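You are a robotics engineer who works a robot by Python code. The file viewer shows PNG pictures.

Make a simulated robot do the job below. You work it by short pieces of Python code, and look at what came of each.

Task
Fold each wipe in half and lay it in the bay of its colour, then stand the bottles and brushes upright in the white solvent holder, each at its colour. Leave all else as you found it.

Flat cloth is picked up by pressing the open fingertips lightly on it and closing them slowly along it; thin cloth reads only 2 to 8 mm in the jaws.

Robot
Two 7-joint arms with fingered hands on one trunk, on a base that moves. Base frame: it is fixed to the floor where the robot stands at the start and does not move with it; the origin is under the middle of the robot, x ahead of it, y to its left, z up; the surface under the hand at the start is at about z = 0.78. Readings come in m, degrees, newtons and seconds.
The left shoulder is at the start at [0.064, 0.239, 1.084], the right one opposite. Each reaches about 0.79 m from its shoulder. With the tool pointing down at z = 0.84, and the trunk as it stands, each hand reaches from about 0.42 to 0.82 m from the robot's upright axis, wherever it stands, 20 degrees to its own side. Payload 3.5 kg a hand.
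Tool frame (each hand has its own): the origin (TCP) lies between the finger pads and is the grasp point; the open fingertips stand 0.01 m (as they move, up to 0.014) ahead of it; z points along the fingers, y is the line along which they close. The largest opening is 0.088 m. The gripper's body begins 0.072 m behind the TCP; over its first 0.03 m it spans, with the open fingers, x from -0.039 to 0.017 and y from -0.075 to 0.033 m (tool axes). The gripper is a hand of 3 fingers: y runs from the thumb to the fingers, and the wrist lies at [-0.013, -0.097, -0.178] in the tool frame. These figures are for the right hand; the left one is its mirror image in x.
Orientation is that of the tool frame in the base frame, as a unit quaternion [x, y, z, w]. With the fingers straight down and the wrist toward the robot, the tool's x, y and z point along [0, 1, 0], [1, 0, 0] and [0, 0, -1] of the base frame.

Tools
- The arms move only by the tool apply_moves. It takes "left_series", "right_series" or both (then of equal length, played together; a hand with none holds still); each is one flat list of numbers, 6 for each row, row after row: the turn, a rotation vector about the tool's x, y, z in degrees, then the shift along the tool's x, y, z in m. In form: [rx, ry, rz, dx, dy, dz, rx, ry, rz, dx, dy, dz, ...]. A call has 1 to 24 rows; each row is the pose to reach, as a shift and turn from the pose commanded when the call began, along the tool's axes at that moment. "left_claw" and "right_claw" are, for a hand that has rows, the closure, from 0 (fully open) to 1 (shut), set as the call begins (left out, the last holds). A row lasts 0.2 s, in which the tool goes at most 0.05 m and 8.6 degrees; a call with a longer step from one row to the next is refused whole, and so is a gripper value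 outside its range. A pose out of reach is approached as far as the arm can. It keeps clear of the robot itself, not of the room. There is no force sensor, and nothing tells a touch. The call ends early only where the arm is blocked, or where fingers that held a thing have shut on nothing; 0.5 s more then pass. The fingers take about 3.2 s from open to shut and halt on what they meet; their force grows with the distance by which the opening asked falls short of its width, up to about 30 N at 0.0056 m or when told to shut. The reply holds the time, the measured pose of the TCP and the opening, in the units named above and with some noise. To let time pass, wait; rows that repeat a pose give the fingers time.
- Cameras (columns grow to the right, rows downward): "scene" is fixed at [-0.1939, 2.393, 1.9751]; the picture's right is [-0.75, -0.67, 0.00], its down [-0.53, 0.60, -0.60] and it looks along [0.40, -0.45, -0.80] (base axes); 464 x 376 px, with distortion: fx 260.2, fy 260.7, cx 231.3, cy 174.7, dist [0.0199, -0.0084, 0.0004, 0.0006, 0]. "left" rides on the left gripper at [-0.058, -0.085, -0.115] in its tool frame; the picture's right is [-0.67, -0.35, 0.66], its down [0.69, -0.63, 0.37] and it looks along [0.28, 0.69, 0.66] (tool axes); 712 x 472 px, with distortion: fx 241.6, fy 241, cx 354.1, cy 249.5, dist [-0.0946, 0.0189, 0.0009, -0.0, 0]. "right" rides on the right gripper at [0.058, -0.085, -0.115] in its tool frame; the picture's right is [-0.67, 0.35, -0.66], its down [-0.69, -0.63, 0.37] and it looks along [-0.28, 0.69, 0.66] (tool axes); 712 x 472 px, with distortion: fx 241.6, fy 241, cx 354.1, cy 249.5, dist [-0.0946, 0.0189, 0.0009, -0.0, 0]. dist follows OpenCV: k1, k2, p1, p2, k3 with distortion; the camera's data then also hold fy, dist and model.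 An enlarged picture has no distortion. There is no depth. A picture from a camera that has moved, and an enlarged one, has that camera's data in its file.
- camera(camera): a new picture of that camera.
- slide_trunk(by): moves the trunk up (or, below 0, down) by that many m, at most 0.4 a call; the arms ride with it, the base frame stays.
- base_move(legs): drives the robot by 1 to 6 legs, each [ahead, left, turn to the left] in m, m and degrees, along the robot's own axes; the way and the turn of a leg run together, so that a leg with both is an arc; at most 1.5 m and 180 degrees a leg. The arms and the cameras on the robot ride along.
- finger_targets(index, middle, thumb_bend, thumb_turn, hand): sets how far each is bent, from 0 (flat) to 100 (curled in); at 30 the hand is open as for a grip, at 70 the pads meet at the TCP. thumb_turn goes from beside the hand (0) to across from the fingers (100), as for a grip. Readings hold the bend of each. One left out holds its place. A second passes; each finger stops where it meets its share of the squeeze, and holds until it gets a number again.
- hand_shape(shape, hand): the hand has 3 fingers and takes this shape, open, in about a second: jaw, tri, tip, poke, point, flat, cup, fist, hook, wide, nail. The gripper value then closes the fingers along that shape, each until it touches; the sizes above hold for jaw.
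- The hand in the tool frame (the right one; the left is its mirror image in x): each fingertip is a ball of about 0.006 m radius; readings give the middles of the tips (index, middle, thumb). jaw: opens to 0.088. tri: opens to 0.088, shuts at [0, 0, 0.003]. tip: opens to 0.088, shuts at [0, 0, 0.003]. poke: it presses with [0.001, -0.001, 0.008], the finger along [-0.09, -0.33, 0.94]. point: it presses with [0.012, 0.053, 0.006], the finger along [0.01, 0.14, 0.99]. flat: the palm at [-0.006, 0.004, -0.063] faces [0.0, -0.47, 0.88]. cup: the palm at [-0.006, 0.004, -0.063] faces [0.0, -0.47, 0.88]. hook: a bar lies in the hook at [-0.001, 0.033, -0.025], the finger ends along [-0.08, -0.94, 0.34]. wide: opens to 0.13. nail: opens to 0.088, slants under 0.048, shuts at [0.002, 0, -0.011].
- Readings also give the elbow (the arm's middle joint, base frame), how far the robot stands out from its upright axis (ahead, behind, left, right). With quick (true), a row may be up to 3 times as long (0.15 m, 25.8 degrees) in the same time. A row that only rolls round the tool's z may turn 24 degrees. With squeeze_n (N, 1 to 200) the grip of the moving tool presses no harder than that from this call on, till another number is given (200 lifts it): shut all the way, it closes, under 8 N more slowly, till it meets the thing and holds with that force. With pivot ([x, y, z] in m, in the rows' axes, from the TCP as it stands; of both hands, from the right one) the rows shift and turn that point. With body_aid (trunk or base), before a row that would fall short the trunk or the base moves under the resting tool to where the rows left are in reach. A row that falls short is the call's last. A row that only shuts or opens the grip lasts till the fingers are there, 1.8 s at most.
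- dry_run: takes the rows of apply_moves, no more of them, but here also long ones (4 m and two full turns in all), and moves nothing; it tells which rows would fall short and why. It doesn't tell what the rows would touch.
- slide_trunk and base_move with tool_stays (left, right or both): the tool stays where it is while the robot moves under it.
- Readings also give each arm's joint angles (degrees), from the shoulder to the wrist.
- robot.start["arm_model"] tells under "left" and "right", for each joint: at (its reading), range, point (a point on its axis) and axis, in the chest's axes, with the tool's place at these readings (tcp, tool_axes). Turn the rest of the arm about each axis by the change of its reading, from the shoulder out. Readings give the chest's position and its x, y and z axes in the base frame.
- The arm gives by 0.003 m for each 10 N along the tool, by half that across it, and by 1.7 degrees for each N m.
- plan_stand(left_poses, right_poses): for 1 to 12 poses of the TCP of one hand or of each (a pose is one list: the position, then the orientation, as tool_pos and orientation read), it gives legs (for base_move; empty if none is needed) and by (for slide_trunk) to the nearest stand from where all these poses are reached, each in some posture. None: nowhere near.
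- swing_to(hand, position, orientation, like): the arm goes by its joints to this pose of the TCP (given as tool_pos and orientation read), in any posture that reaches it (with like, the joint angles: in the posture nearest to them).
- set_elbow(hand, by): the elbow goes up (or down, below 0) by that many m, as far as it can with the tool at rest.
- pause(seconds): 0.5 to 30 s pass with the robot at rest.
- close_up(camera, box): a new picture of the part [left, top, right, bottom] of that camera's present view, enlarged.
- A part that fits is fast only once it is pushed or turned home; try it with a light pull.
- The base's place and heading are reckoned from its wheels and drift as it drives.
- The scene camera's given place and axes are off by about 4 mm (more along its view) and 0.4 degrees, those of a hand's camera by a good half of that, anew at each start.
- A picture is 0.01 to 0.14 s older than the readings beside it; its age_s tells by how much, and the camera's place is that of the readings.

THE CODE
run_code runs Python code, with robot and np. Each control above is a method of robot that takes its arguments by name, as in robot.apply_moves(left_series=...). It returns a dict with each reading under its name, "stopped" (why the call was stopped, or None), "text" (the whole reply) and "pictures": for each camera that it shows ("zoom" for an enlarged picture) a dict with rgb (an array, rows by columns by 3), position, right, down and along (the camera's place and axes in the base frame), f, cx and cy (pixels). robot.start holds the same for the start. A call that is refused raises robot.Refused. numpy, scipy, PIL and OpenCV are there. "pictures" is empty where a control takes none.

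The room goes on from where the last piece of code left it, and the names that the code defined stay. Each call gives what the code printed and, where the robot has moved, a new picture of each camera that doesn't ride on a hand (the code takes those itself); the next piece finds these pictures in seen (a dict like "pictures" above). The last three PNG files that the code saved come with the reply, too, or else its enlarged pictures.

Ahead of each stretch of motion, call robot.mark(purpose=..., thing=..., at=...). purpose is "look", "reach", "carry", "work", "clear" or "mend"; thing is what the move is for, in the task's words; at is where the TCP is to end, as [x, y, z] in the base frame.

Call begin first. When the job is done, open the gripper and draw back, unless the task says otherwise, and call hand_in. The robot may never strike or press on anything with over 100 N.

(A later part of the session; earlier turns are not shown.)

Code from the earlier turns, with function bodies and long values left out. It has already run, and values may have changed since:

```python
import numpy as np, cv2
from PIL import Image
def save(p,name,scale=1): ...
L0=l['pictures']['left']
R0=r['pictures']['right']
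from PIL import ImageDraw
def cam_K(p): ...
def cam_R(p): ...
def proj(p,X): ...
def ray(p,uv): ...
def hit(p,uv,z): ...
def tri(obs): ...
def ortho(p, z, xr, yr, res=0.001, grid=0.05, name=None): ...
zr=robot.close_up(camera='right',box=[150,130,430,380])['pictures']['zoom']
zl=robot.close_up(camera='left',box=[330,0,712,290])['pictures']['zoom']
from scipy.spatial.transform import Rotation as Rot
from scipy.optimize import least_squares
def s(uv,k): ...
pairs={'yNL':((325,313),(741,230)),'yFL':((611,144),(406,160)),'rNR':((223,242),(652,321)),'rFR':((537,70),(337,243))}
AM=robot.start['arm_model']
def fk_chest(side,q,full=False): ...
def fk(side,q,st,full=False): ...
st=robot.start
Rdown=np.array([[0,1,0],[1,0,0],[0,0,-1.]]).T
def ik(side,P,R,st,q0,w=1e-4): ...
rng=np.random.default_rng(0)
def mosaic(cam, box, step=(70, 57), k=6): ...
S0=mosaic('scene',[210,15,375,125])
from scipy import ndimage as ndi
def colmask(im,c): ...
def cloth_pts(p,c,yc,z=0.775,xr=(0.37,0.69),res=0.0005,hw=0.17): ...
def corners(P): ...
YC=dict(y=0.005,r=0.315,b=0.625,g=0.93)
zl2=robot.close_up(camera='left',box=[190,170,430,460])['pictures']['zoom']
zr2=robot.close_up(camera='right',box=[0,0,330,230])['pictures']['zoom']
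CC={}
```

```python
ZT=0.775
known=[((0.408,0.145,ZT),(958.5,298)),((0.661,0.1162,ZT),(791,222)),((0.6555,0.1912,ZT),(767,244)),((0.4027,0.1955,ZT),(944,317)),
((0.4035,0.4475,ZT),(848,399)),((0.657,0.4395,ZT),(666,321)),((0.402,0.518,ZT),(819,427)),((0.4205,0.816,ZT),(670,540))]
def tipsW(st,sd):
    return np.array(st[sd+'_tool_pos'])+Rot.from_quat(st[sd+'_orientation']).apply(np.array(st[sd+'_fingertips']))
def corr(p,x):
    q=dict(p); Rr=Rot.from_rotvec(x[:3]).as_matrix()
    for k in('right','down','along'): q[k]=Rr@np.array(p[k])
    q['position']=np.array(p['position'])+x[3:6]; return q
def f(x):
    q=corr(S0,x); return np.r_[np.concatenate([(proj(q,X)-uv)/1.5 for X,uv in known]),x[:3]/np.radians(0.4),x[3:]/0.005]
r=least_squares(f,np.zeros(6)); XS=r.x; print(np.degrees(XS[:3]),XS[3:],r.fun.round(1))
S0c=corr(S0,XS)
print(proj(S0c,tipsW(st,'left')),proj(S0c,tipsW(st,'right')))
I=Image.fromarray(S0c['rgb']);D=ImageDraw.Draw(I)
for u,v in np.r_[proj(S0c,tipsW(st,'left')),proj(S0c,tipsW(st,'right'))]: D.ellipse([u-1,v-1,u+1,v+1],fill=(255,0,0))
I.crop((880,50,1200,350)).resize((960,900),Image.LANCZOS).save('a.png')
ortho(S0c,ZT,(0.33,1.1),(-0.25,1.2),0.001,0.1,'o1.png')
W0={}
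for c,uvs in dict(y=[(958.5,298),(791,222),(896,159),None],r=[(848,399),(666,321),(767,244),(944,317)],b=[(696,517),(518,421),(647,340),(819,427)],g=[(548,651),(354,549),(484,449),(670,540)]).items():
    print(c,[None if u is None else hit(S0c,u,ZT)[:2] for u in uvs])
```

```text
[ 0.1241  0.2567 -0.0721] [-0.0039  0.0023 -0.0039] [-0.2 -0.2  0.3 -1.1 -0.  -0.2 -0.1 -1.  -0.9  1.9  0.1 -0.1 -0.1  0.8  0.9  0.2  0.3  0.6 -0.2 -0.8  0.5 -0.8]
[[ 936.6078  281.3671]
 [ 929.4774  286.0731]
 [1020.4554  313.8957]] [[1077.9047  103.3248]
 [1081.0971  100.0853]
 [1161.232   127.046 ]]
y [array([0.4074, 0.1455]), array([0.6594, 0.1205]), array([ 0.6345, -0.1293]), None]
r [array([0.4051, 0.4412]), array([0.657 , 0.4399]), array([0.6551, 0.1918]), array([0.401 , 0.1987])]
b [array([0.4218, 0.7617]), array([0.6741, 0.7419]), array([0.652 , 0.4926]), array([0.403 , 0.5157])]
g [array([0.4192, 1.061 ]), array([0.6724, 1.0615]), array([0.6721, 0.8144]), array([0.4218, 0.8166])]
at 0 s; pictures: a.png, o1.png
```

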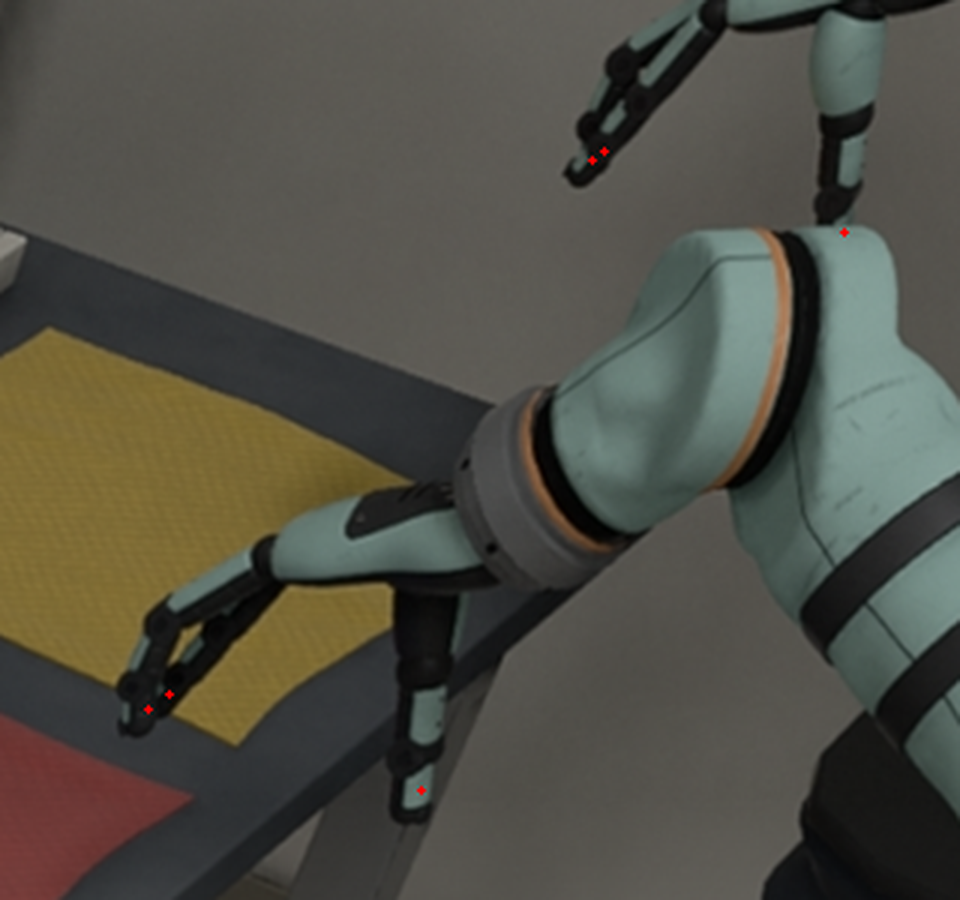

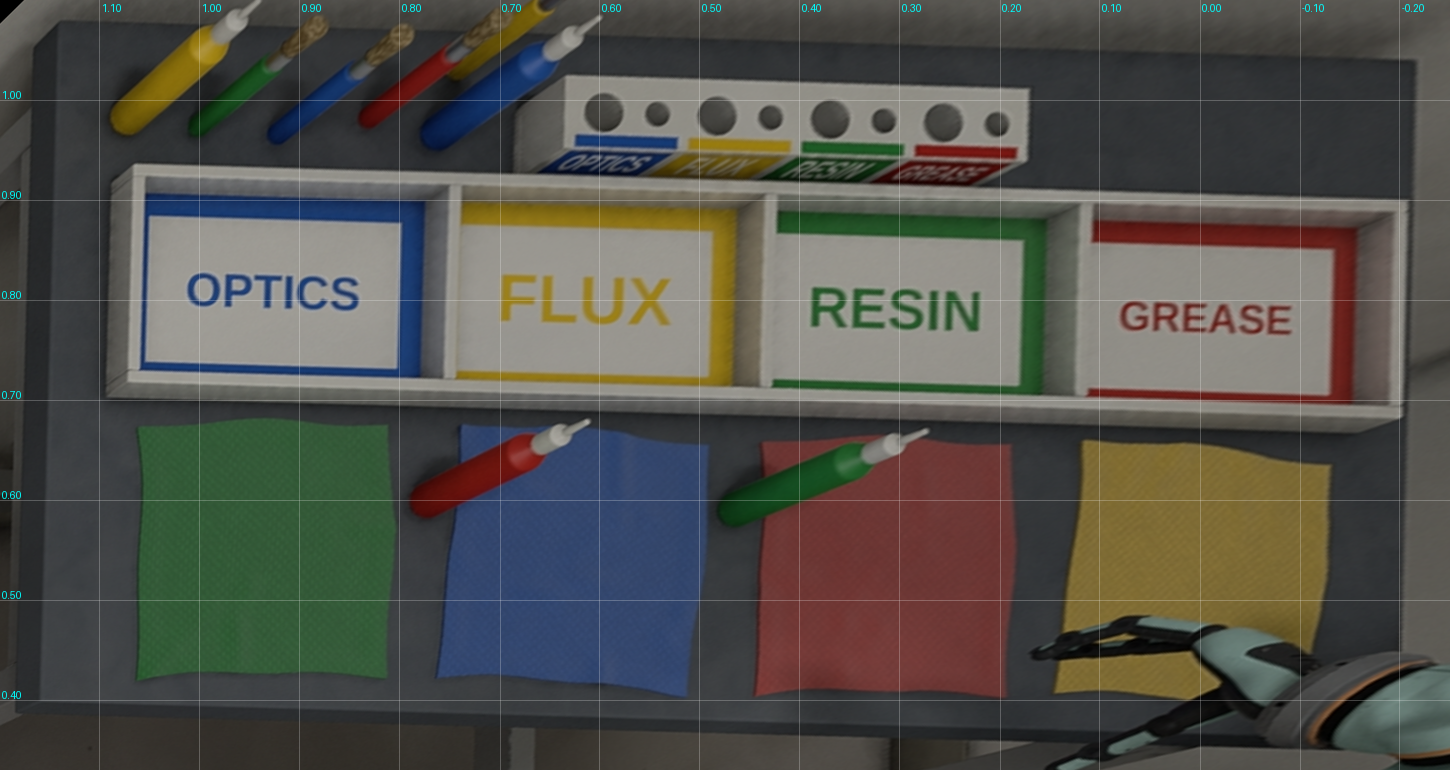

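```python
from scipy.interpolate import CubicSpline, PchipInterpolator
ST=dict(robot.start)
def meas(sd,st=None):
    st=st or ST
    return np.array(st[sd+'_tool_pos']),Rot.from_quat(st[sd+'_orientation']).as_matrix()
CMD={sd:(meas(sd)[0],Rdown.copy()) for sd in('left','right')}
def Rt(yaw=0,pitch=0,roll=0):
    # yaw about base z (deg); pitch>0: fingers point ahead; roll about the horizontal ahead axis
    return (Rot.from_euler('z',yaw,degrees=True)*Rot.from_euler('x',roll,degrees=True)*Rot.from_euler('y',-pitch,degrees=True)).as_matrix()@Rdown
def rows_of(sd,poses):
    P0,R0=CMD[sd]; out=[]
    for P,R in poses:
        out+=list(np.degrees(Rot.from_matrix(R0.T@R).as_rotvec()))+list(R0.T@(np.array(P)-P0))
    return [float(round(v,5)) for v in out]
def dense(sd,wps,start=None):
    P0,R0=start or CMD[sd]
    Ps=[np.array(P0,float)]+[np.array(w[0],float) for w in wps]; Rs=[R0]
    for w in wps: Rs.append(Rs[-1] if w[1] is None else w[1])
    rv=np.array([Rot.from_matrix(R0.T@R).as_rotvec() for R in Rs]); Ps=np.array(Ps)
    d=np.maximum(np.linalg.norm(np.diff(Ps,axis=0),axis=1),0.3*np.linalg.norm(np.diff(rv,axis=0),axis=1))+1e-5
    t=np.r_[0,np.cumsum(d)]; tt=np.linspace(0,t[-1],400)
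    Y=PchipInterpolator(t,np.c_[Ps,rv])(tt) if len(t)>2 else np.c_[Ps,rv][0]+np.outer(tt/t[-1],np.diff(np.c_[Ps,rv],axis=0)[0])
    ds=np.maximum(np.linalg.norm(np.diff(Y[:,:3],axis=0),axis=1),0.32*np.linalg.norm(np.diff(Y[:,3:],axis=0),axis=1))+1e-9
    return np.r_[0,np.cumsum(ds)],Y,R0
def prof(n,a=0.25,b=0.3):
    u=(np.arange(n)+0.5)/n; v=np.minimum(1,np.minimum(0.25+0.75*u/a if a else 1,0.15+0.85*(1-u)/b if b else 1))*np.ones(n)
    return np.cumsum(v)/v.sum()
def plan(paths,v=0.04,n=None,a=0.25,b=0.3):
    D={sd:dense(sd,w) for sd,w in paths.items()}
    L=max(d[0][-1] for d in D.values())
    if n is None:
        n=1
        while L*np.diff(np.r_[0,prof(n,a,b)]).max()>v: n+=1
    u=prof(n,a,b); out={}
    for sd,(sv,Y,R0) in D.items():
        Yi=np.stack([np.interp(u*sv[-1],sv,Y[:,k]) for k in range(6)],1)
        out[sd]=[(y[:3],R0@Rot.from_rotvec(y[3:]).as_matrix()) for y in Yi]
    return out
def show(r,sides=('left','right')):
    print('t',r['time'],'stopped:',r['stopped'],'base',r['robot x, y, heading'])
    for sd in sides:
        P,R=meas(sd,r)
        print(sd,P,'err',((P-CMD[sd][0])*1000).round(1),np.degrees(Rot.from_matrix(R@CMD[sd][1].T).as_rotvec()).round(1),'w',r[sd+'_grip_width'],'q',r[sd+'_joint angles'],'elb',r[sd+'_elbow'])
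        print('   tips',r[sd+'_fingertips'],r[sd+'_bend'])
def run(pl,claw={},quiet=False,**kw):
    global ST
    n=len(next(iter(pl.values())))
    for i in range(0,n,24):
        a=dict(kw)
        for sd,ps in pl.items():
            a[sd+'_series']=rows_of(sd,ps[i:i+24])
            if sd in claw: a[sd+'_claw']=float(claw[sd])
        r=robot.apply_moves(**a); ST=r
        for sd,ps in pl.items(): CMD[sd]=ps[i:i+24][-1]
        if r['stopped']:
            print('STOPPED',r['text']); show(r,pl.keys())
            for sd in pl: CMD[sd]=meas(sd,r)
            raise RuntimeError('stopped')
    if not quiet: show(r,pl.keys())
    return r
def dry(pl):
    r=robot.dry_run(**{sd+'_series':rows_of(sd,ps) for sd,ps in pl.items()}); print(r['text']); return r
def family(sd,P,R,st,N=40):
    out=[];rg=np.array(AM[sd]['range'])
    for i in range(N):
        q,e=ik(sd,np.array(P),R,st,rng.uniform(rg[:,0],rg[:,1]),w=1e-5)
        if e<1e-3: out.append((q,fk(sd,q,st,True)[2][3]))
    return sorted(out,key=lambda o:o[1][2])
for P in([0.45,0.09,0.79],[0.74,0.09,0.79]):
    print(P)
    for q,e in family('left',P,Rdown,ST,30): print(q.round(0),e)
pl=plan({'left':[([0.533,0.095,0.83],Rt(-4))],'right':[([0.514,-0.085,0.83],Rt(-4))]})
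print(len(pl['left'])); r=dry(pl); print(r)
```

```text
[0.45, 0.09, 0.79]
[  23.   -3.  -20.  125.   29. -126.   64.] [0.1561 0.2064 0.7862]
[ 20. -12. -16. 125. 117. 120. 149.] [0.1351 0.162  0.7903]
[  19.  -15.  -14.  125.   16. -119.   47.] [0.1295 0.1484 0.7933]
[  17.  -22.  -11.  125.   10. -114.   38.] [0.1177 0.1169 0.8037]
[  33.   19.  -33.  126.   49. -131.   93.] [0.2168 0.303  0.8134]
[  42.   31.  -43.  126.   58. -128.  107.] [0.2595 0.3505 0.8565]
[  44.   33.  -45.  126.   59. -127.  109.] [0.267  0.3572 0.8659]
[  65.   47.  -68.  127.   64. -113.  126.] [0.3283 0.389  0.9672]
[ 113.   43. -120.  127. -163.   77.  -73.] [0.3834 0.3087 1.166 ]
[ 114.   43. -121.  127. -163.   77.  -73.] [0.3834 0.3079 1.1669]
[ 115.   42. -123.  127. -163.   75.  -70.] [0.3835 0.3006 1.1741]
[ 133.   26. -142.  126.   50.  -57.  170.] [0.367  0.2022 1.2371]
[0.74, 0.09, 0.79]
[ 76.   3.   2.  37.  17. -72.  39.] [0.3664 0.18   0.9629]
[ 77.  -3.  23.  37. 141.  71. 171.] [0.3608 0.1562 0.9638]
[ 78.  -5.  27.  37. 138.  70. 170.] [0.36   0.1516 0.9649]
[ 79.  -7.  37.  37. -11. -68.  25.] [0.3584 0.1415 0.9689]
[ 80.  -8.  43.  37. 127.  67. 166.] [0.3577 0.1355 0.9721]
[ 77.  11. -23.  37.  37. -71.  48.] [0.3752 0.2063 0.9735]
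[ 78.  13. -30.  37.  42. -70.  50.] [0.3779 0.2127 0.9787]
[ 81.  17. -45.  37.  54. -67.  55.] [0.3838 0.224  0.9929]
[ 90. -14.  78.  38. 106.  58. 160.] [0.3576 0.1092 0.9999]
[ 83.  19. -52.  37.  59. -65.  57.] [0.3865 0.2278 1.0007]
[ 86.  21. -63.  38.  67. -61.  59.] [0.3903 0.2314 1.0134]
[ 96. -14.  96.  38. -59. -52.   5.] [0.3604 0.1024 1.0189]
[ 96. -14.  98.  38.  93.  51. 158.] [0.3606 0.102  1.0203]
[ 94.  23. -90.  38.  85. -52.  62.] [0.3971 0.2293 1.0454]
[  95.   23.  -95.   38. -117.   50. -144.] [0.398 0.227 1.052]
[  98.   22. -105.   38.   96.  -46.   62.] [0.3991 0.2218 1.062 ]
[ 100.   22. -110.   38.  101.  -44.   61.] [0.3995 0.218  1.0674]
[ 101.   21. -114.   38.  -98.   42. -141.] [0.3996 0.2151 1.071 ]
[ 103.   20. -121.   37.  111.  -39.   59.] [0.3996 0.2087 1.0776]
[ 108.   14. -146.   37.  -55.   30. -147.] [0.3966 0.1812 1.0929]
14
every row is in reach
left fingertips at the last pose, as now bent (base frame): [[0.58, 0.085, 0.83], [0.582, 0.099, 0.829], [0.482, 0.097, 0.831]]
right fingertips at the last pose, as now bent (base frame): [[0.562, -0.085, 0.829], [0.562, -0.099, 0.828], [0.463, -0.083, 0.83]]
{'stopped': None, 'text': 'every row is in reach\nleft fingertips at the last pose, as now bent (base frame): [[0.58, 0.085, 0.83], [0.582, 0.099, 0.829], [0.482, 0.097, 0.831]]\nright fingertips at the last pose, as now bent (base frame): [[0.562, -0.085, 0.829], [0.562, -0.099, 0.828], [0.463, -0.083, 0.83]]', 'every row is in reach': '', 'left fingertips at the last pose, as now bent (base frame)': [[0.58, 0.085, 0.83], [0.582, 0.099, 0.829], [0.482, 0.097, 0.831]], 'right fingertips at the last pose, as now bent (base frame)': [[0.562, -0.085, 0.829], [0.562, -0.099, 0.828], [0.463, -0.083, 0.83]], 'pictures': {}}
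at 0 s; pictures: scene
```

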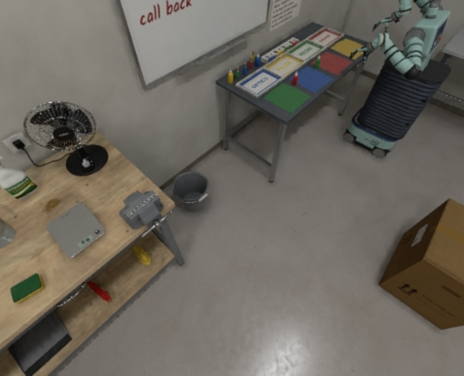

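```python
robot.mark(purpose='reach',thing='yellow wipe',at=[0.533,0.095,0.83])
r=run(pl,claw={'left':0.45,'right':0.45})
PICS=[]
def snap(tag,sides=('left','right')):
    o={}
    for sd in sides:
        p=robot.camera(camera=sd)['pictures'][sd]; p['tag']=tag;p['side']=sd;p['tool']=meas(sd);p['base']=list(ST['robot x, y, heading']);PICS.append(p);o[sd]=p
    return o
h1=snap('hy')
save(h1['left'],'a.png',1.5);save(h1['right'],'b.png',1.5)
print(r['chest position'],r['stands out'])
```

```text
t 4.5 stopped: None base [-0.0016, -0.0034, 0.0]
left [0.532  0.0938 0.8323] err [-1.  -1.2  2.3] [-0.2  0.3  0.2] w 0.0487 q [61.3, 41.7, -48.0, 114.2, 67.8, -110.0, 100.2] elb [0.327, 0.373, 0.948]
   tips [[-0.0048, 0.0291, 0.0026], [0.0092, 0.0295, 0.0025], [-0.0002, -0.0315, 0.0036]] [48.0, 48.0, 47.0, 99.0]
right [ 0.5125 -0.0863  0.8311] err [-1.5 -1.3  1.1] [-0.2  0.4 -0.1] w 0.0512 q [104.4, 49.9, -100.4, 117.5, -155.6, 84.3, -96.5] elb [0.376, -0.348, 1.138]
   tips [[0.0045, 0.0306, 0.0042], [-0.0096, 0.0306, 0.003], [0.0004, -0.0313, 0.0031]] [48.0, 48.0, 45.0, 99.0]
[0.04, 0.0002, 1.0854] [0.59, 0.23, 0.44, 0.42]
at 4 s; pictures: scene, a.png, b.png
```

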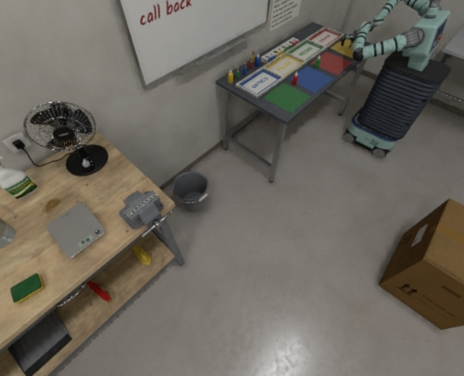

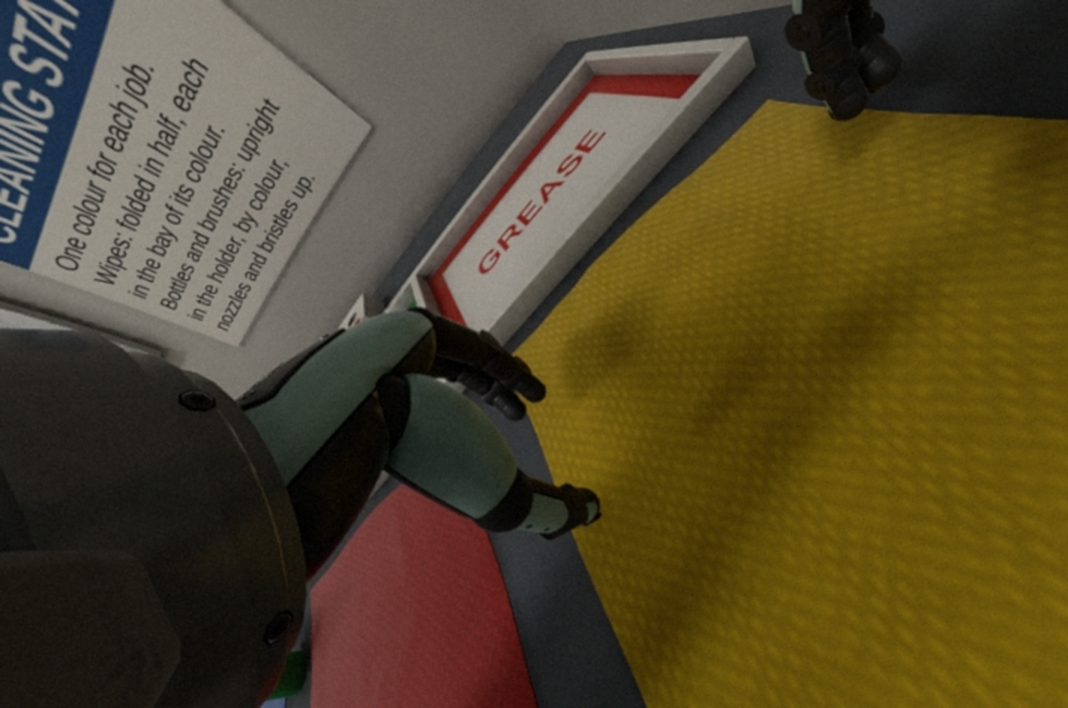

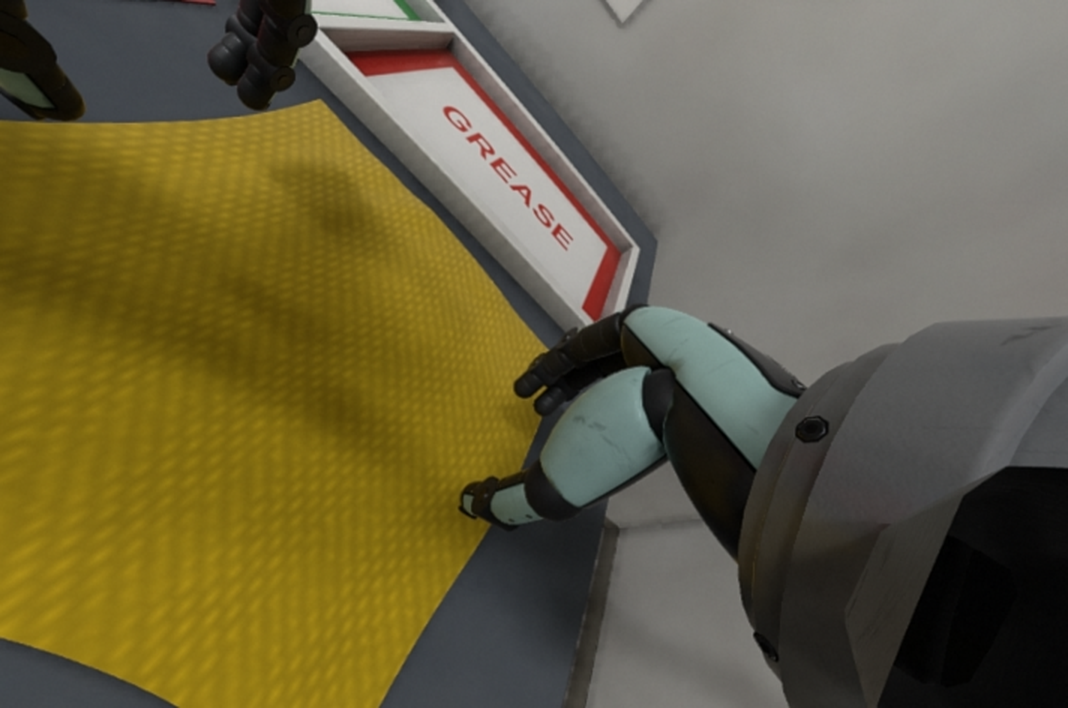

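```python
ims=[]
for p,n in((h1['left'],'a'),(h1['right'],'b'),(zr,'c')):
    ortho(p,ZT,(0.35,0.92),(-0.2,0.22),0.0008,0.05,n+'.png'); ims.append(Image.open(n+'.png').copy())
def hcat(ims,name):
    W=sum(i.width for i in ims);H=max(i.height for i in ims);I=Image.new('RGB',(W,H));x=0
    for i in ims: I.paste(i,(x,0));x+=i.width
    I.save(name)
hcat(ims,'o1.png')
import os
for n in 'abc': os.remove(n+'.png')
print(tri([(h1['right'],s((322,99),1.5)),(zr,s((611,144),1.5))]))
print(tri([(h1['right'],s((322,99),1.5)),(zl,s((406,160),1.5))]))
print(tri([(h1['left'],s((767,99),1.5)),(S0c,(896,159))]))
for p in h1.values(): print(p['position'],p['tool'][0])
```

```text
(array([0.6603, 0.1169, 0.7756]), [0.00031939089684876796, 0.00031939089684867374])
(array([0.6613, 0.1174, 0.7748]), [0.00035487273184033947, 0.00035487273184033014])
(array([ 0.6359, -0.1328,  0.7739]), [0.0005497367498933048, 0.0005497367498928825])
[0.4428 0.043  0.947 ] [0.532  0.0938 0.8323]
[ 0.4326 -0.0215  0.9465] [ 0.5125 -0.0863  0.8311]
at 4 s; pictures: o1.png
```

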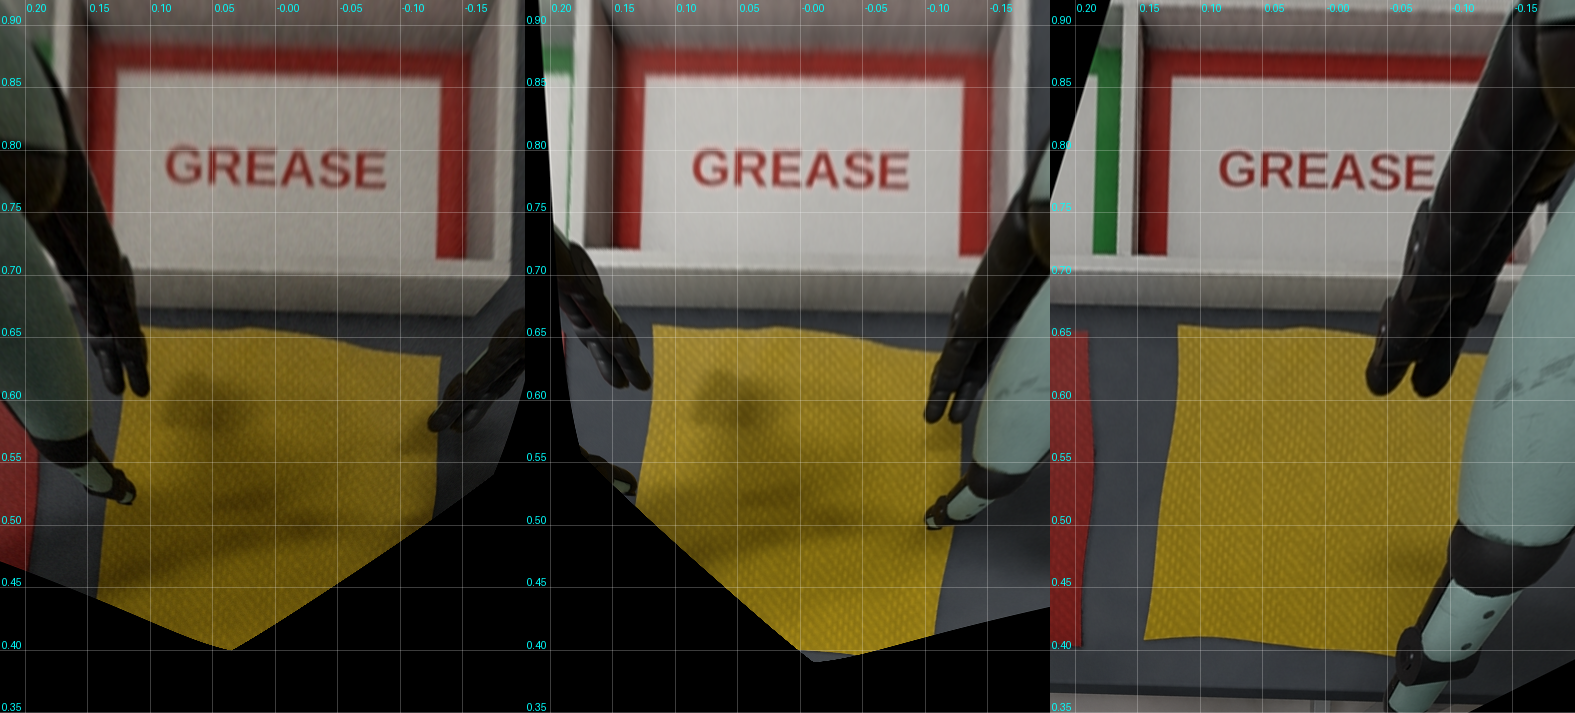

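```python
CAMT={'left':np.array([-0.058,-0.085,-0.115]),'right':np.array([0.058,-0.085,-0.115])}
for sd in('left','right'):
    A=[robot.camera(camera=sd)['pictures'][sd] for i in range(4)]
    print(np.array([np.r_[a['position'],a['along']] for a in A]))
for p,sd,st_ in((L0,'left',robot.start),(R0,'right',robot.start),(h1['left'],'left',ST),(h1['right'],'right',ST)):
    P,R=meas(sd,st_); print(R.T@(p['position']-P), (cam_R(p)@R).ravel())
print(ST['text'])
```

```text
[[ 0.4428  0.043   0.947   0.7095  0.2342 -0.6647]
 [ 0.4428  0.043   0.947   0.7095  0.2342 -0.6647]
 [ 0.4428  0.043   0.947   0.7095  0.2342 -0.6647]
 [ 0.4428  0.043   0.947   0.7095  0.2342 -0.6647]]
[[ 0.4326 -0.0215  0.9465  0.6679 -0.3357 -0.6642]
 [ 0.4326 -0.0215  0.9465  0.6679 -0.3357 -0.6642]
 [ 0.4326 -0.0215  0.9465  0.6679 -0.3357 -0.6642]
 [ 0.4326 -0.0215  0.9465  0.6679 -0.3357 -0.6642]]
[-0.0571 -0.0858 -0.1139] [-0.6716 -0.3484  0.6539  0.6842 -0.6304  0.3668  0.2845  0.6937  0.6617]
[ 0.0586 -0.0853 -0.1149] [-0.6678  0.3496 -0.6571 -0.6874 -0.6282  0.3644 -0.2854  0.695   0.6599]
[-0.0571 -0.0861 -0.1141] [-0.6719 -0.3474  0.6541  0.6841 -0.6295  0.3685  0.2837  0.6951  0.6606]
[ 0.0584 -0.0852 -0.1151] [-0.6696  0.3496 -0.6553 -0.6864 -0.6283  0.3661 -0.2837  0.695   0.6607]
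time: 4.5
left_tool_pos: [0.532, 0.0938, 0.8323]
left_orientation: [0.73, 0.683, -0.003, 0.0]
left_grip_width: 0.0487
left_shape: jaw
left_bend: [48.0, 48.0, 47.0, 99.0]
left_fingertips: [[-0.0048, 0.0291, 0.0026], [0.0092, 0.0295, 0.0025], [-0.0002, -0.0315, 0.0036]]
left_joint angles: [61.3, 41.7, -48.0, 114.2, 67.8, -110.0, 100.2]
left_elbow: [0.327, 0.373, 0.948]
right_tool_pos: [0.5125, -0.0863, 0.8311]
right_orientation: [0.732, 0.681, -0.004, -0.001]
right_grip_width: 0.0512
right_shape: jaw
right_bend: [48.0, 48.0, 45.0, 99.0]
right_fingertips: [[0.0045, 0.0306, 0.0042], [-0.0096, 0.0306, 0.003], [0.0004, -0.0313, 0.0031]]
right_joint angles: [104.4, 49.9, -100.4, 117.5, -155.6, 84.3, -96.5]
right_elbow: [0.376, -0.348, 1.138]
left joints allow a turn about the tool's z of: [170.0, -40.0]
right joints allow a turn about the tool's z of: [310.0, -60.0]
trunk travel left (down, up): [-0.166, 0.288]
robot x, y, heading: [-0.0016, -0.0034, 0.0]
stands out: [0.59, 0.23, 0.44, 0.42]
chest position: [0.04, 0.0002, 1.0854]
chest axes: [[0.9752, 0.0, -0.2211], [0.0, 1.0, -0.0002], [0.2211, 0.0002, 0.9752]]
at 4 s; pictures: none, as the robot has not moved
```

```python
def sync(sides=('left','right'),rot=False):
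    for sd in sides:
        P,R=meas(sd); CMD[sd]=(P,R if rot else CMD[sd][1])
sync()
robot.mark(purpose='reach',thing='yellow wipe',at=[0.534,0.095,0.783])
pl=plan({'left':[([0.534,0.095,0.783],None)],'right':[([0.514,-0.089,0.783],None)]},v=0.015,a=0.2,b=0.7)
r=run(pl)
h2=snap('ty')
def zoom(cam,box): return robot.close_up(camera=cam,box=box)['pictures']['zoom']
def pil(p,k=1):
    im=Image.fromarray(np.asarray(p['rgb']).astype(np.uint8))
    return im if k==1 else im.resize((int(im.width*k),int(im.height*k)),Image.LANCZOS)
hcat([pil(zoom('left',[290,210,470,390])),pil(zoom('right',[242,210,422,390]))],'a.png')
hcat([pil(zoom('left',[430,40,650,190])),pil(zoom('right',[30,40,250,190]))],'b.png')
```

```text
t 6.2 stopped: None base [-0.0016, -0.0034, 0.0]
left [0.5333 0.0949 0.7892] err [-0.7 -0.1  6.2] [-0.4  0.1  0.2] w 0.0484 q [57.2, 40.1, -50.3, 110.2, 59.0, -102.1, 95.8] elb [0.314, 0.371, 0.927]
   tips [[-0.0048, 0.0291, 0.0026], [0.0092, 0.0295, 0.0025], [-0.0002, -0.0315, 0.0036]] [48.0, 48.0, 48.0, 100.0]
right [ 0.5132 -0.0882  0.7887] err [-0.8  0.8  5.7] [-0.2  0.   0. ] w 0.0403 q [98.4, 47.2, -101.8, 113.8, -161.5, 82.4, -94.3] elb [0.38, -0.344, 1.105]
   tips [[0.0051, 0.0204, 0.0021], [-0.0091, 0.0299, 0.0032], [0.0001, -0.0249, 0.0017]] [58.0, 48.0, 53.0, 100.0]
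at 7 s; pictures: scene, a.png, b.png
```

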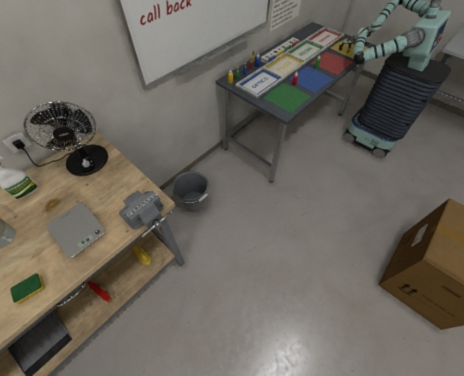

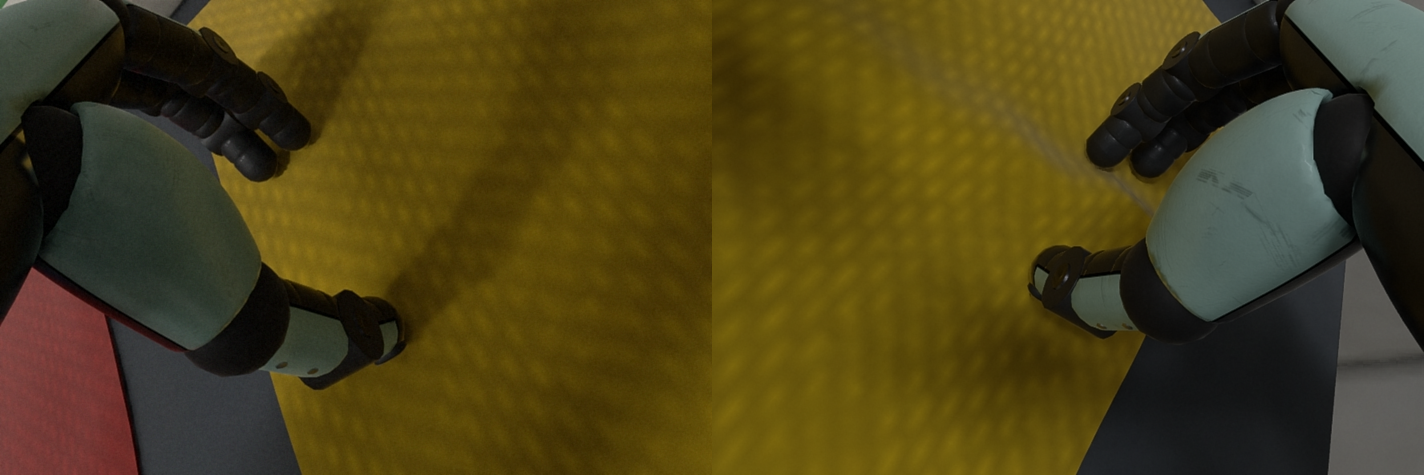

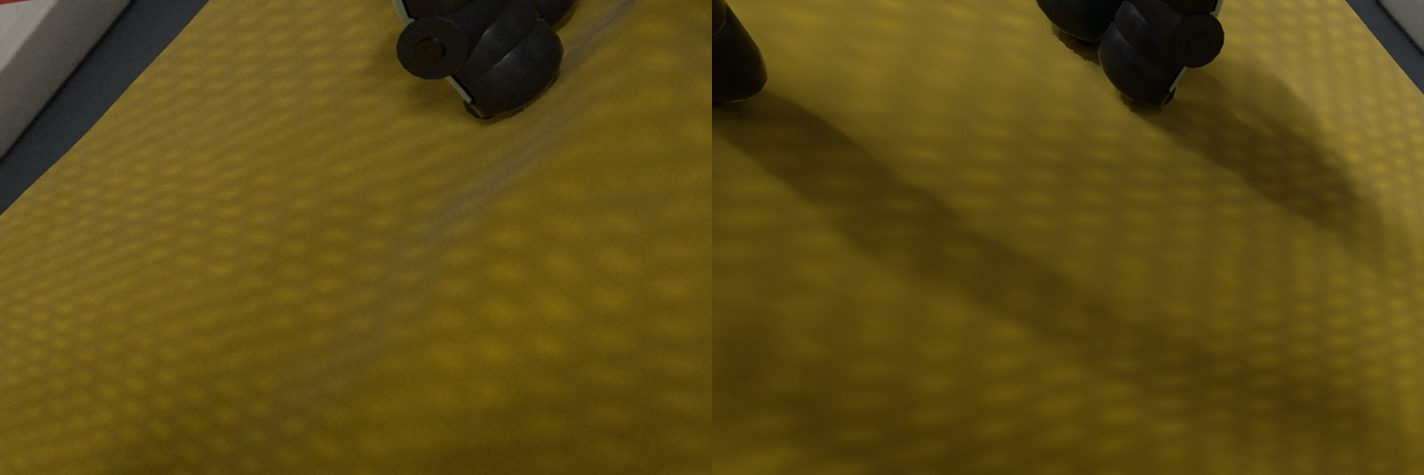

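```python
robot.mark(purpose='work',thing='yellow wipe: pinch its middle line',at=[0.534,0.095,0.784])
zs=[0.7865,0.7865,0.7865,0.7865,0.786,0.7855,0.785,0.7845,0.784,0.784]
pl={sd:[(np.r_[CMD[sd][0][:2],z],CMD[sd][1]) for z in zs] for sd in('left','right')}
r=run(pl,claw={'left':1,'right':1})
h3=snap('py')
hcat([pil(zoom('left',[290,210,470,390])),pil(zoom('right',[242,210,422,390]))],'a.png')
hcat([pil(h3['left']),pil(h3['right'])],'b.png')
```

```text
t 9.1 stopped: None base [-0.0016, -0.0034, 0.0]
left [0.5349 0.0952 0.7896] err [0.9 0.2 5.6] [-0.5 -0.3  0.2] w 0.009 q [57.1, 40.2, -50.2, 110.5, 58.6, -102.0, 95.9] elb [0.314, 0.372, 0.927]
   tips [[-0.0049, 0.0073, 0.0021], [0.0086, 0.0068, 0.0014], [-0.0021, -0.0037, -0.0008]] [70.0, 70.0, 66.0, 100.0]
right [ 0.5139 -0.0884  0.7886] err [-0.1  0.6  4.6] [-0.1  0.1 -0.1] w 0.0056 q [98.6, 47.3, -101.8, 114.0, -161.5, 82.5, -94.2] elb [0.38, -0.344, 1.105]
   tips [[0.005, 0.0079, 0.003], [-0.0098, 0.0076, 0.0028], [0.0018, -0.0026, 0.0]] [69.0, 68.0, 68.0, 100.0]
at 9 s; pictures: scene, a.png, b.png
```

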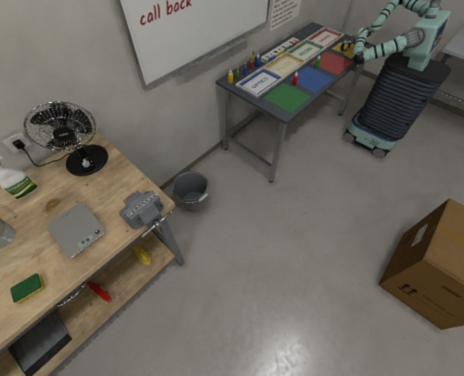

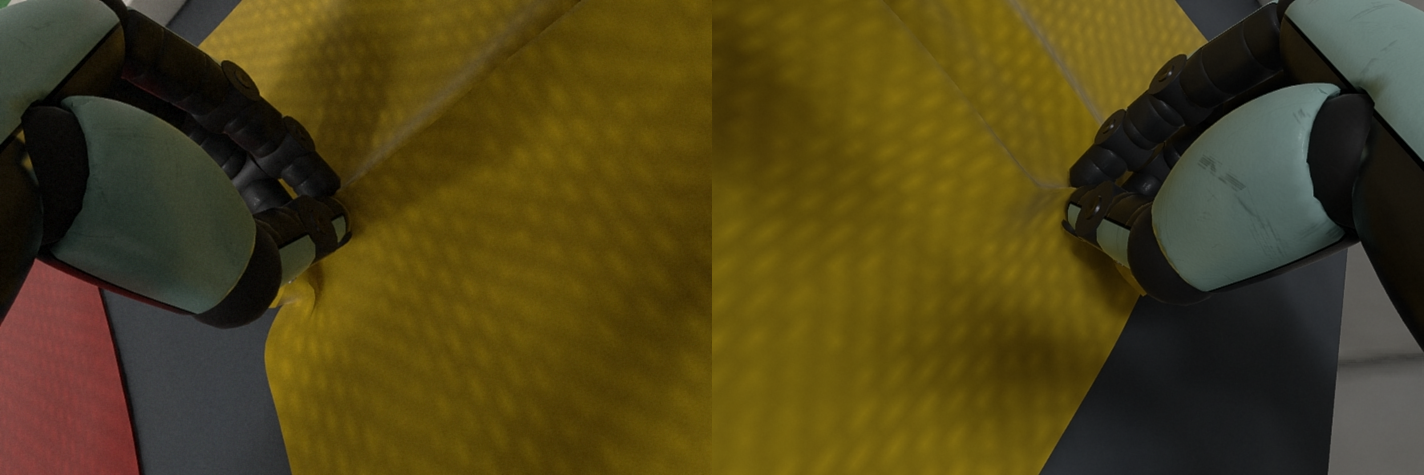

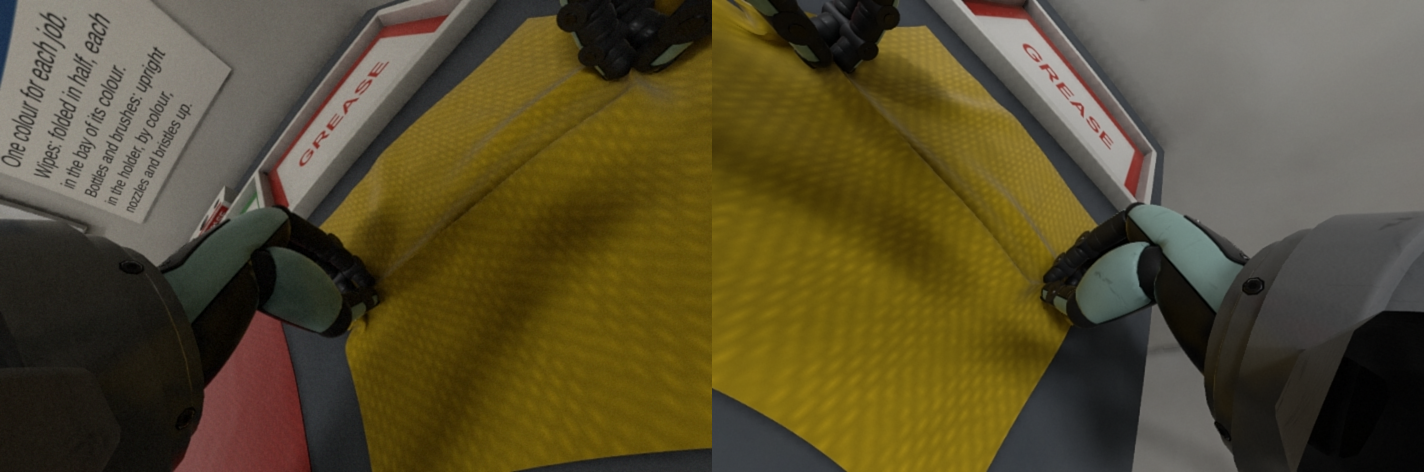

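```python
robot.mark(purpose='work',thing='yellow wipe: fold in half by lifting its middle line',at=[0.545,0.095,0.94])
pl=plan({sd:[(CMD[sd][0]*[1,1,0]+[0,0,0.87],None),(CMD[sd][0]*[1,1,0]+[0.01,0,0.94],None)] for sd in('left','right')},v=0.022,a=0.4,b=0.3)
r=run(pl)
h4=snap('ly')
hcat([pil(h4['left']),pil(h4['right'])],'b.png')
save(zoom('scene',[315,20,375,70]),'a.png',2)
```

```text
STOPPED time: 11.6
left_tool_pos: [0.544, 0.0952, 0.9402]
left_orientation: [0.731, 0.683, 0.0, 0.0]
left_grip_width: 0.0
left_shape: jaw
left_bend: [67.0, 73.0, 73.0, 100.0]
left_fingertips: [[-0.006, 0.005, 0.0045], [0.007, 0.0002, -0.0001], [-0.0034, 0.003, -0.0008]]
left_joint angles: [74.8, 44.7, -42.9, 113.8, 88.4, -122.1, 105.9]
left_elbow: [0.359, 0.368, 1.015]
right_tool_pos: [0.5249, -0.0887, 0.9404]
right_orientation: [0.732, 0.681, -0.003, -0.002]
right_grip_width: 0.0
right_shape: jaw
right_bend: [73.0, 72.0, 75.0, 100.0]
right_fingertips: [[0.0071, 0.001, 0.0005], [-0.0087, 0.0013, 0.0021], [0.0008, 0.0077, -0.0018]]
right_joint angles: [115.6, 56.5, -93.9, 117.4, -139.9, 87.4, -109.0]
right_elbow: [0.353, -0.361, 1.2]
left joints allow a turn about the tool's z of: [130.0, -90.0]
right joints allow a turn about the tool's z of: [320.0, -50.0]
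trunk travel left (down, up): [-0.166, 0.288]
robot x, y, heading: [-0.0016, -0.0034, 0.0]
stands out: [0.58, 0.23, 0.44, 0.43]
chest position: [0.0402, 0.0, 1.0854]
chest axes: [[0.9752, 0.0, -0.2213], [0.0, 1.0, 0.0], [0.2213, 0.0, 0.9752]]
stopped in row 10 (right hand): the held thing left the tool; the commanded pose is now the measured one
t 11.6 stopped: stopped in row 10 (right hand): the held thing left the tool; the commanded pose is now the measured one base [-0.0016, -0.0034, 0.0]
left [0.544  0.0952 0.9402] err [0.  0.2 0.2] [0.  0.  0.1] w 0.0 q [74.8, 44.7, -42.9, 113.8, 88.4, -122.1, 105.9] elb [0.359, 0.368, 1.015]
   tips [[-0.006, 0.005, 0.0045], [0.007, 0.0002, -0.0001], [-0.0034, 0.003, -0.0008]] [67.0, 73.0, 73.0, 100.0]
right [ 0.5249 -0.0887  0.9404] err [0.9 0.3 0.4] [-0.1  0.4 -0.1] w 0.0 q [115.6, 56.5, -93.9, 117.4, -139.9, 87.4, -109.0] elb [0.353, -0.361, 1.2]
   tips [[0.0071, 0.001, 0.0005], [-0.0087, 0.0013, 0.0021], [0.0008, 0.0077, -0.0018]] [73.0, 72.0, 75.0, 100.0]
Traceback (most recent call last):
  File "code15", line 4, in <module>
    r=run(pl)
  File "code9", line 59, in run
    raise RuntimeError('stopped')
RuntimeError: stopped
at 12 s; pictures: scene
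```

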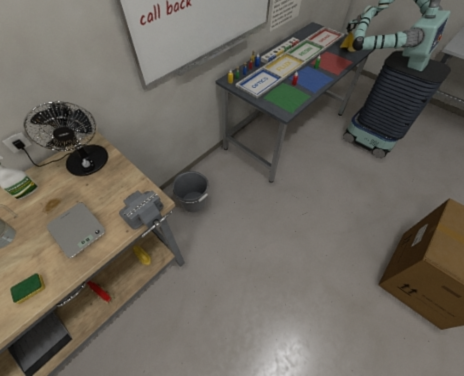

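```python
h4=snap('ly')
hcat([pil(h4['left']),pil(h4['right'])],'b.png')
save(zoom('scene',[315,20,375,70]),'a.png',2)
hcat([pil(zoom('left',[290,210,470,390])),pil(zoom('right',[242,210,422,390]))],'c.png')
```

```text
at 13 s; pictures: b.png, a.png, c.png
```

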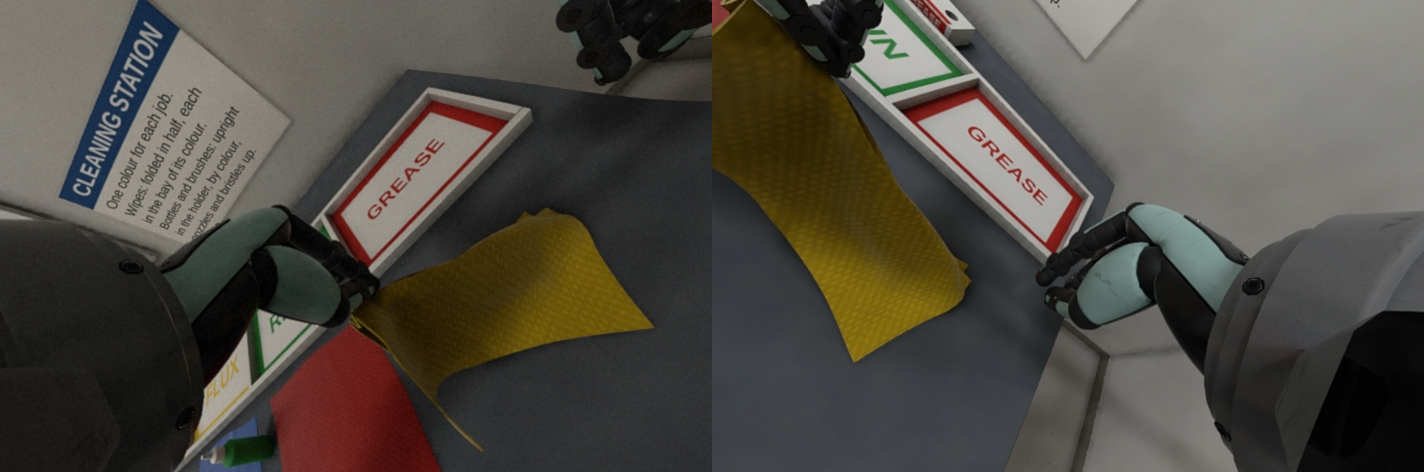

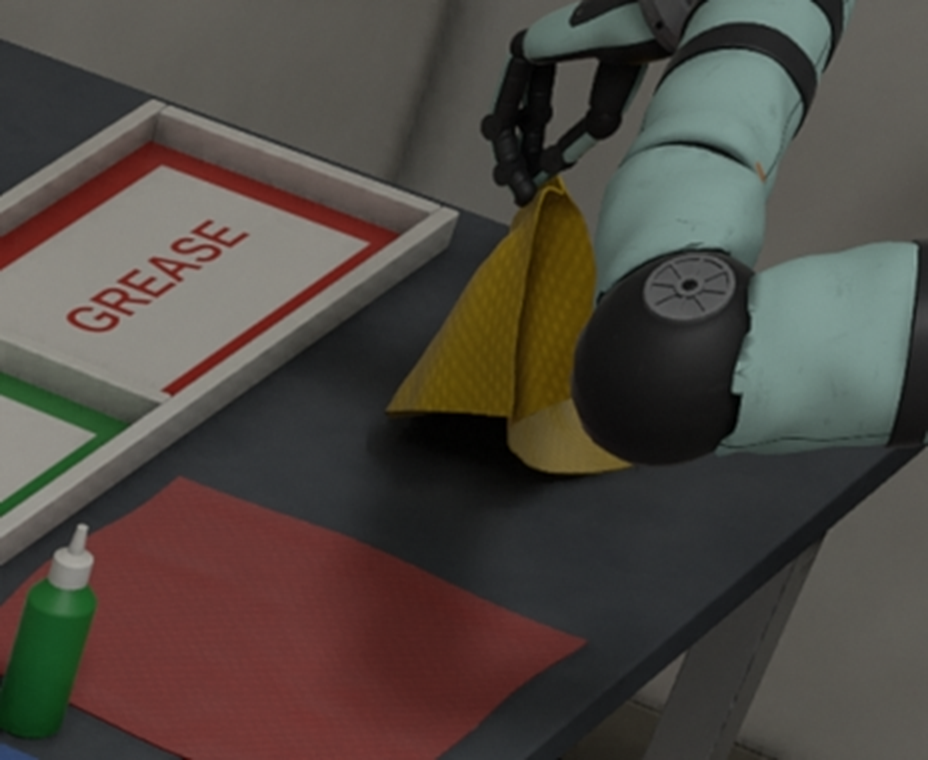

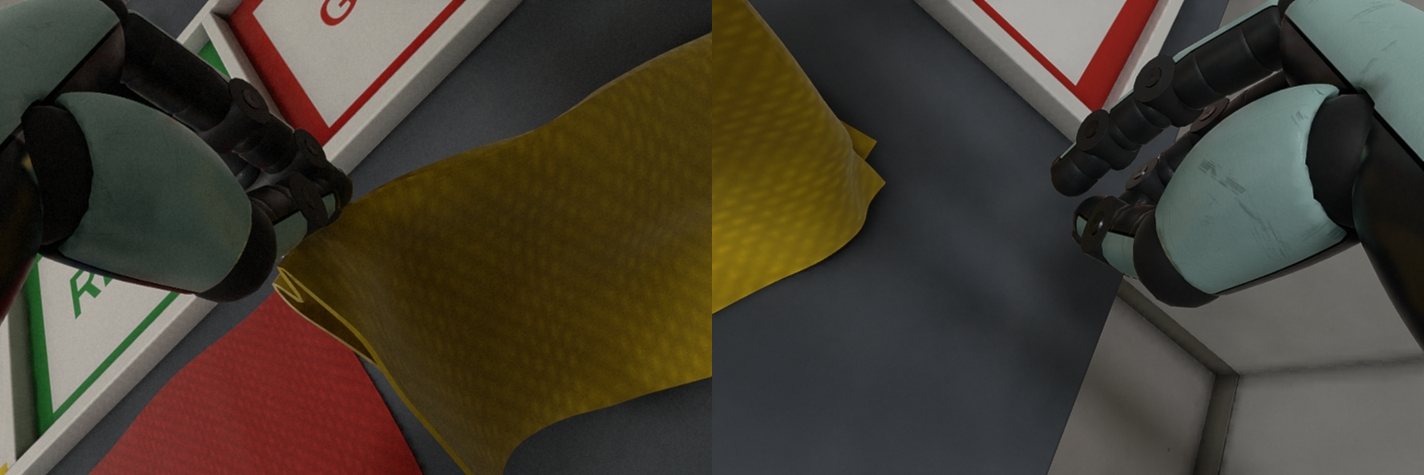

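```python
za=zoom('left',[410,160,690,350]); zb=zoom('right',[60,170,330,380])
save(za,'a.png',1.5); save(zb,'b.png',1.5)
zc=corr(zoom('scene',[328,28,368,62]),XS); save(zc,'c.png',2)
```

```text
at 13 s; pictures: a.png, b.png, c.png
```

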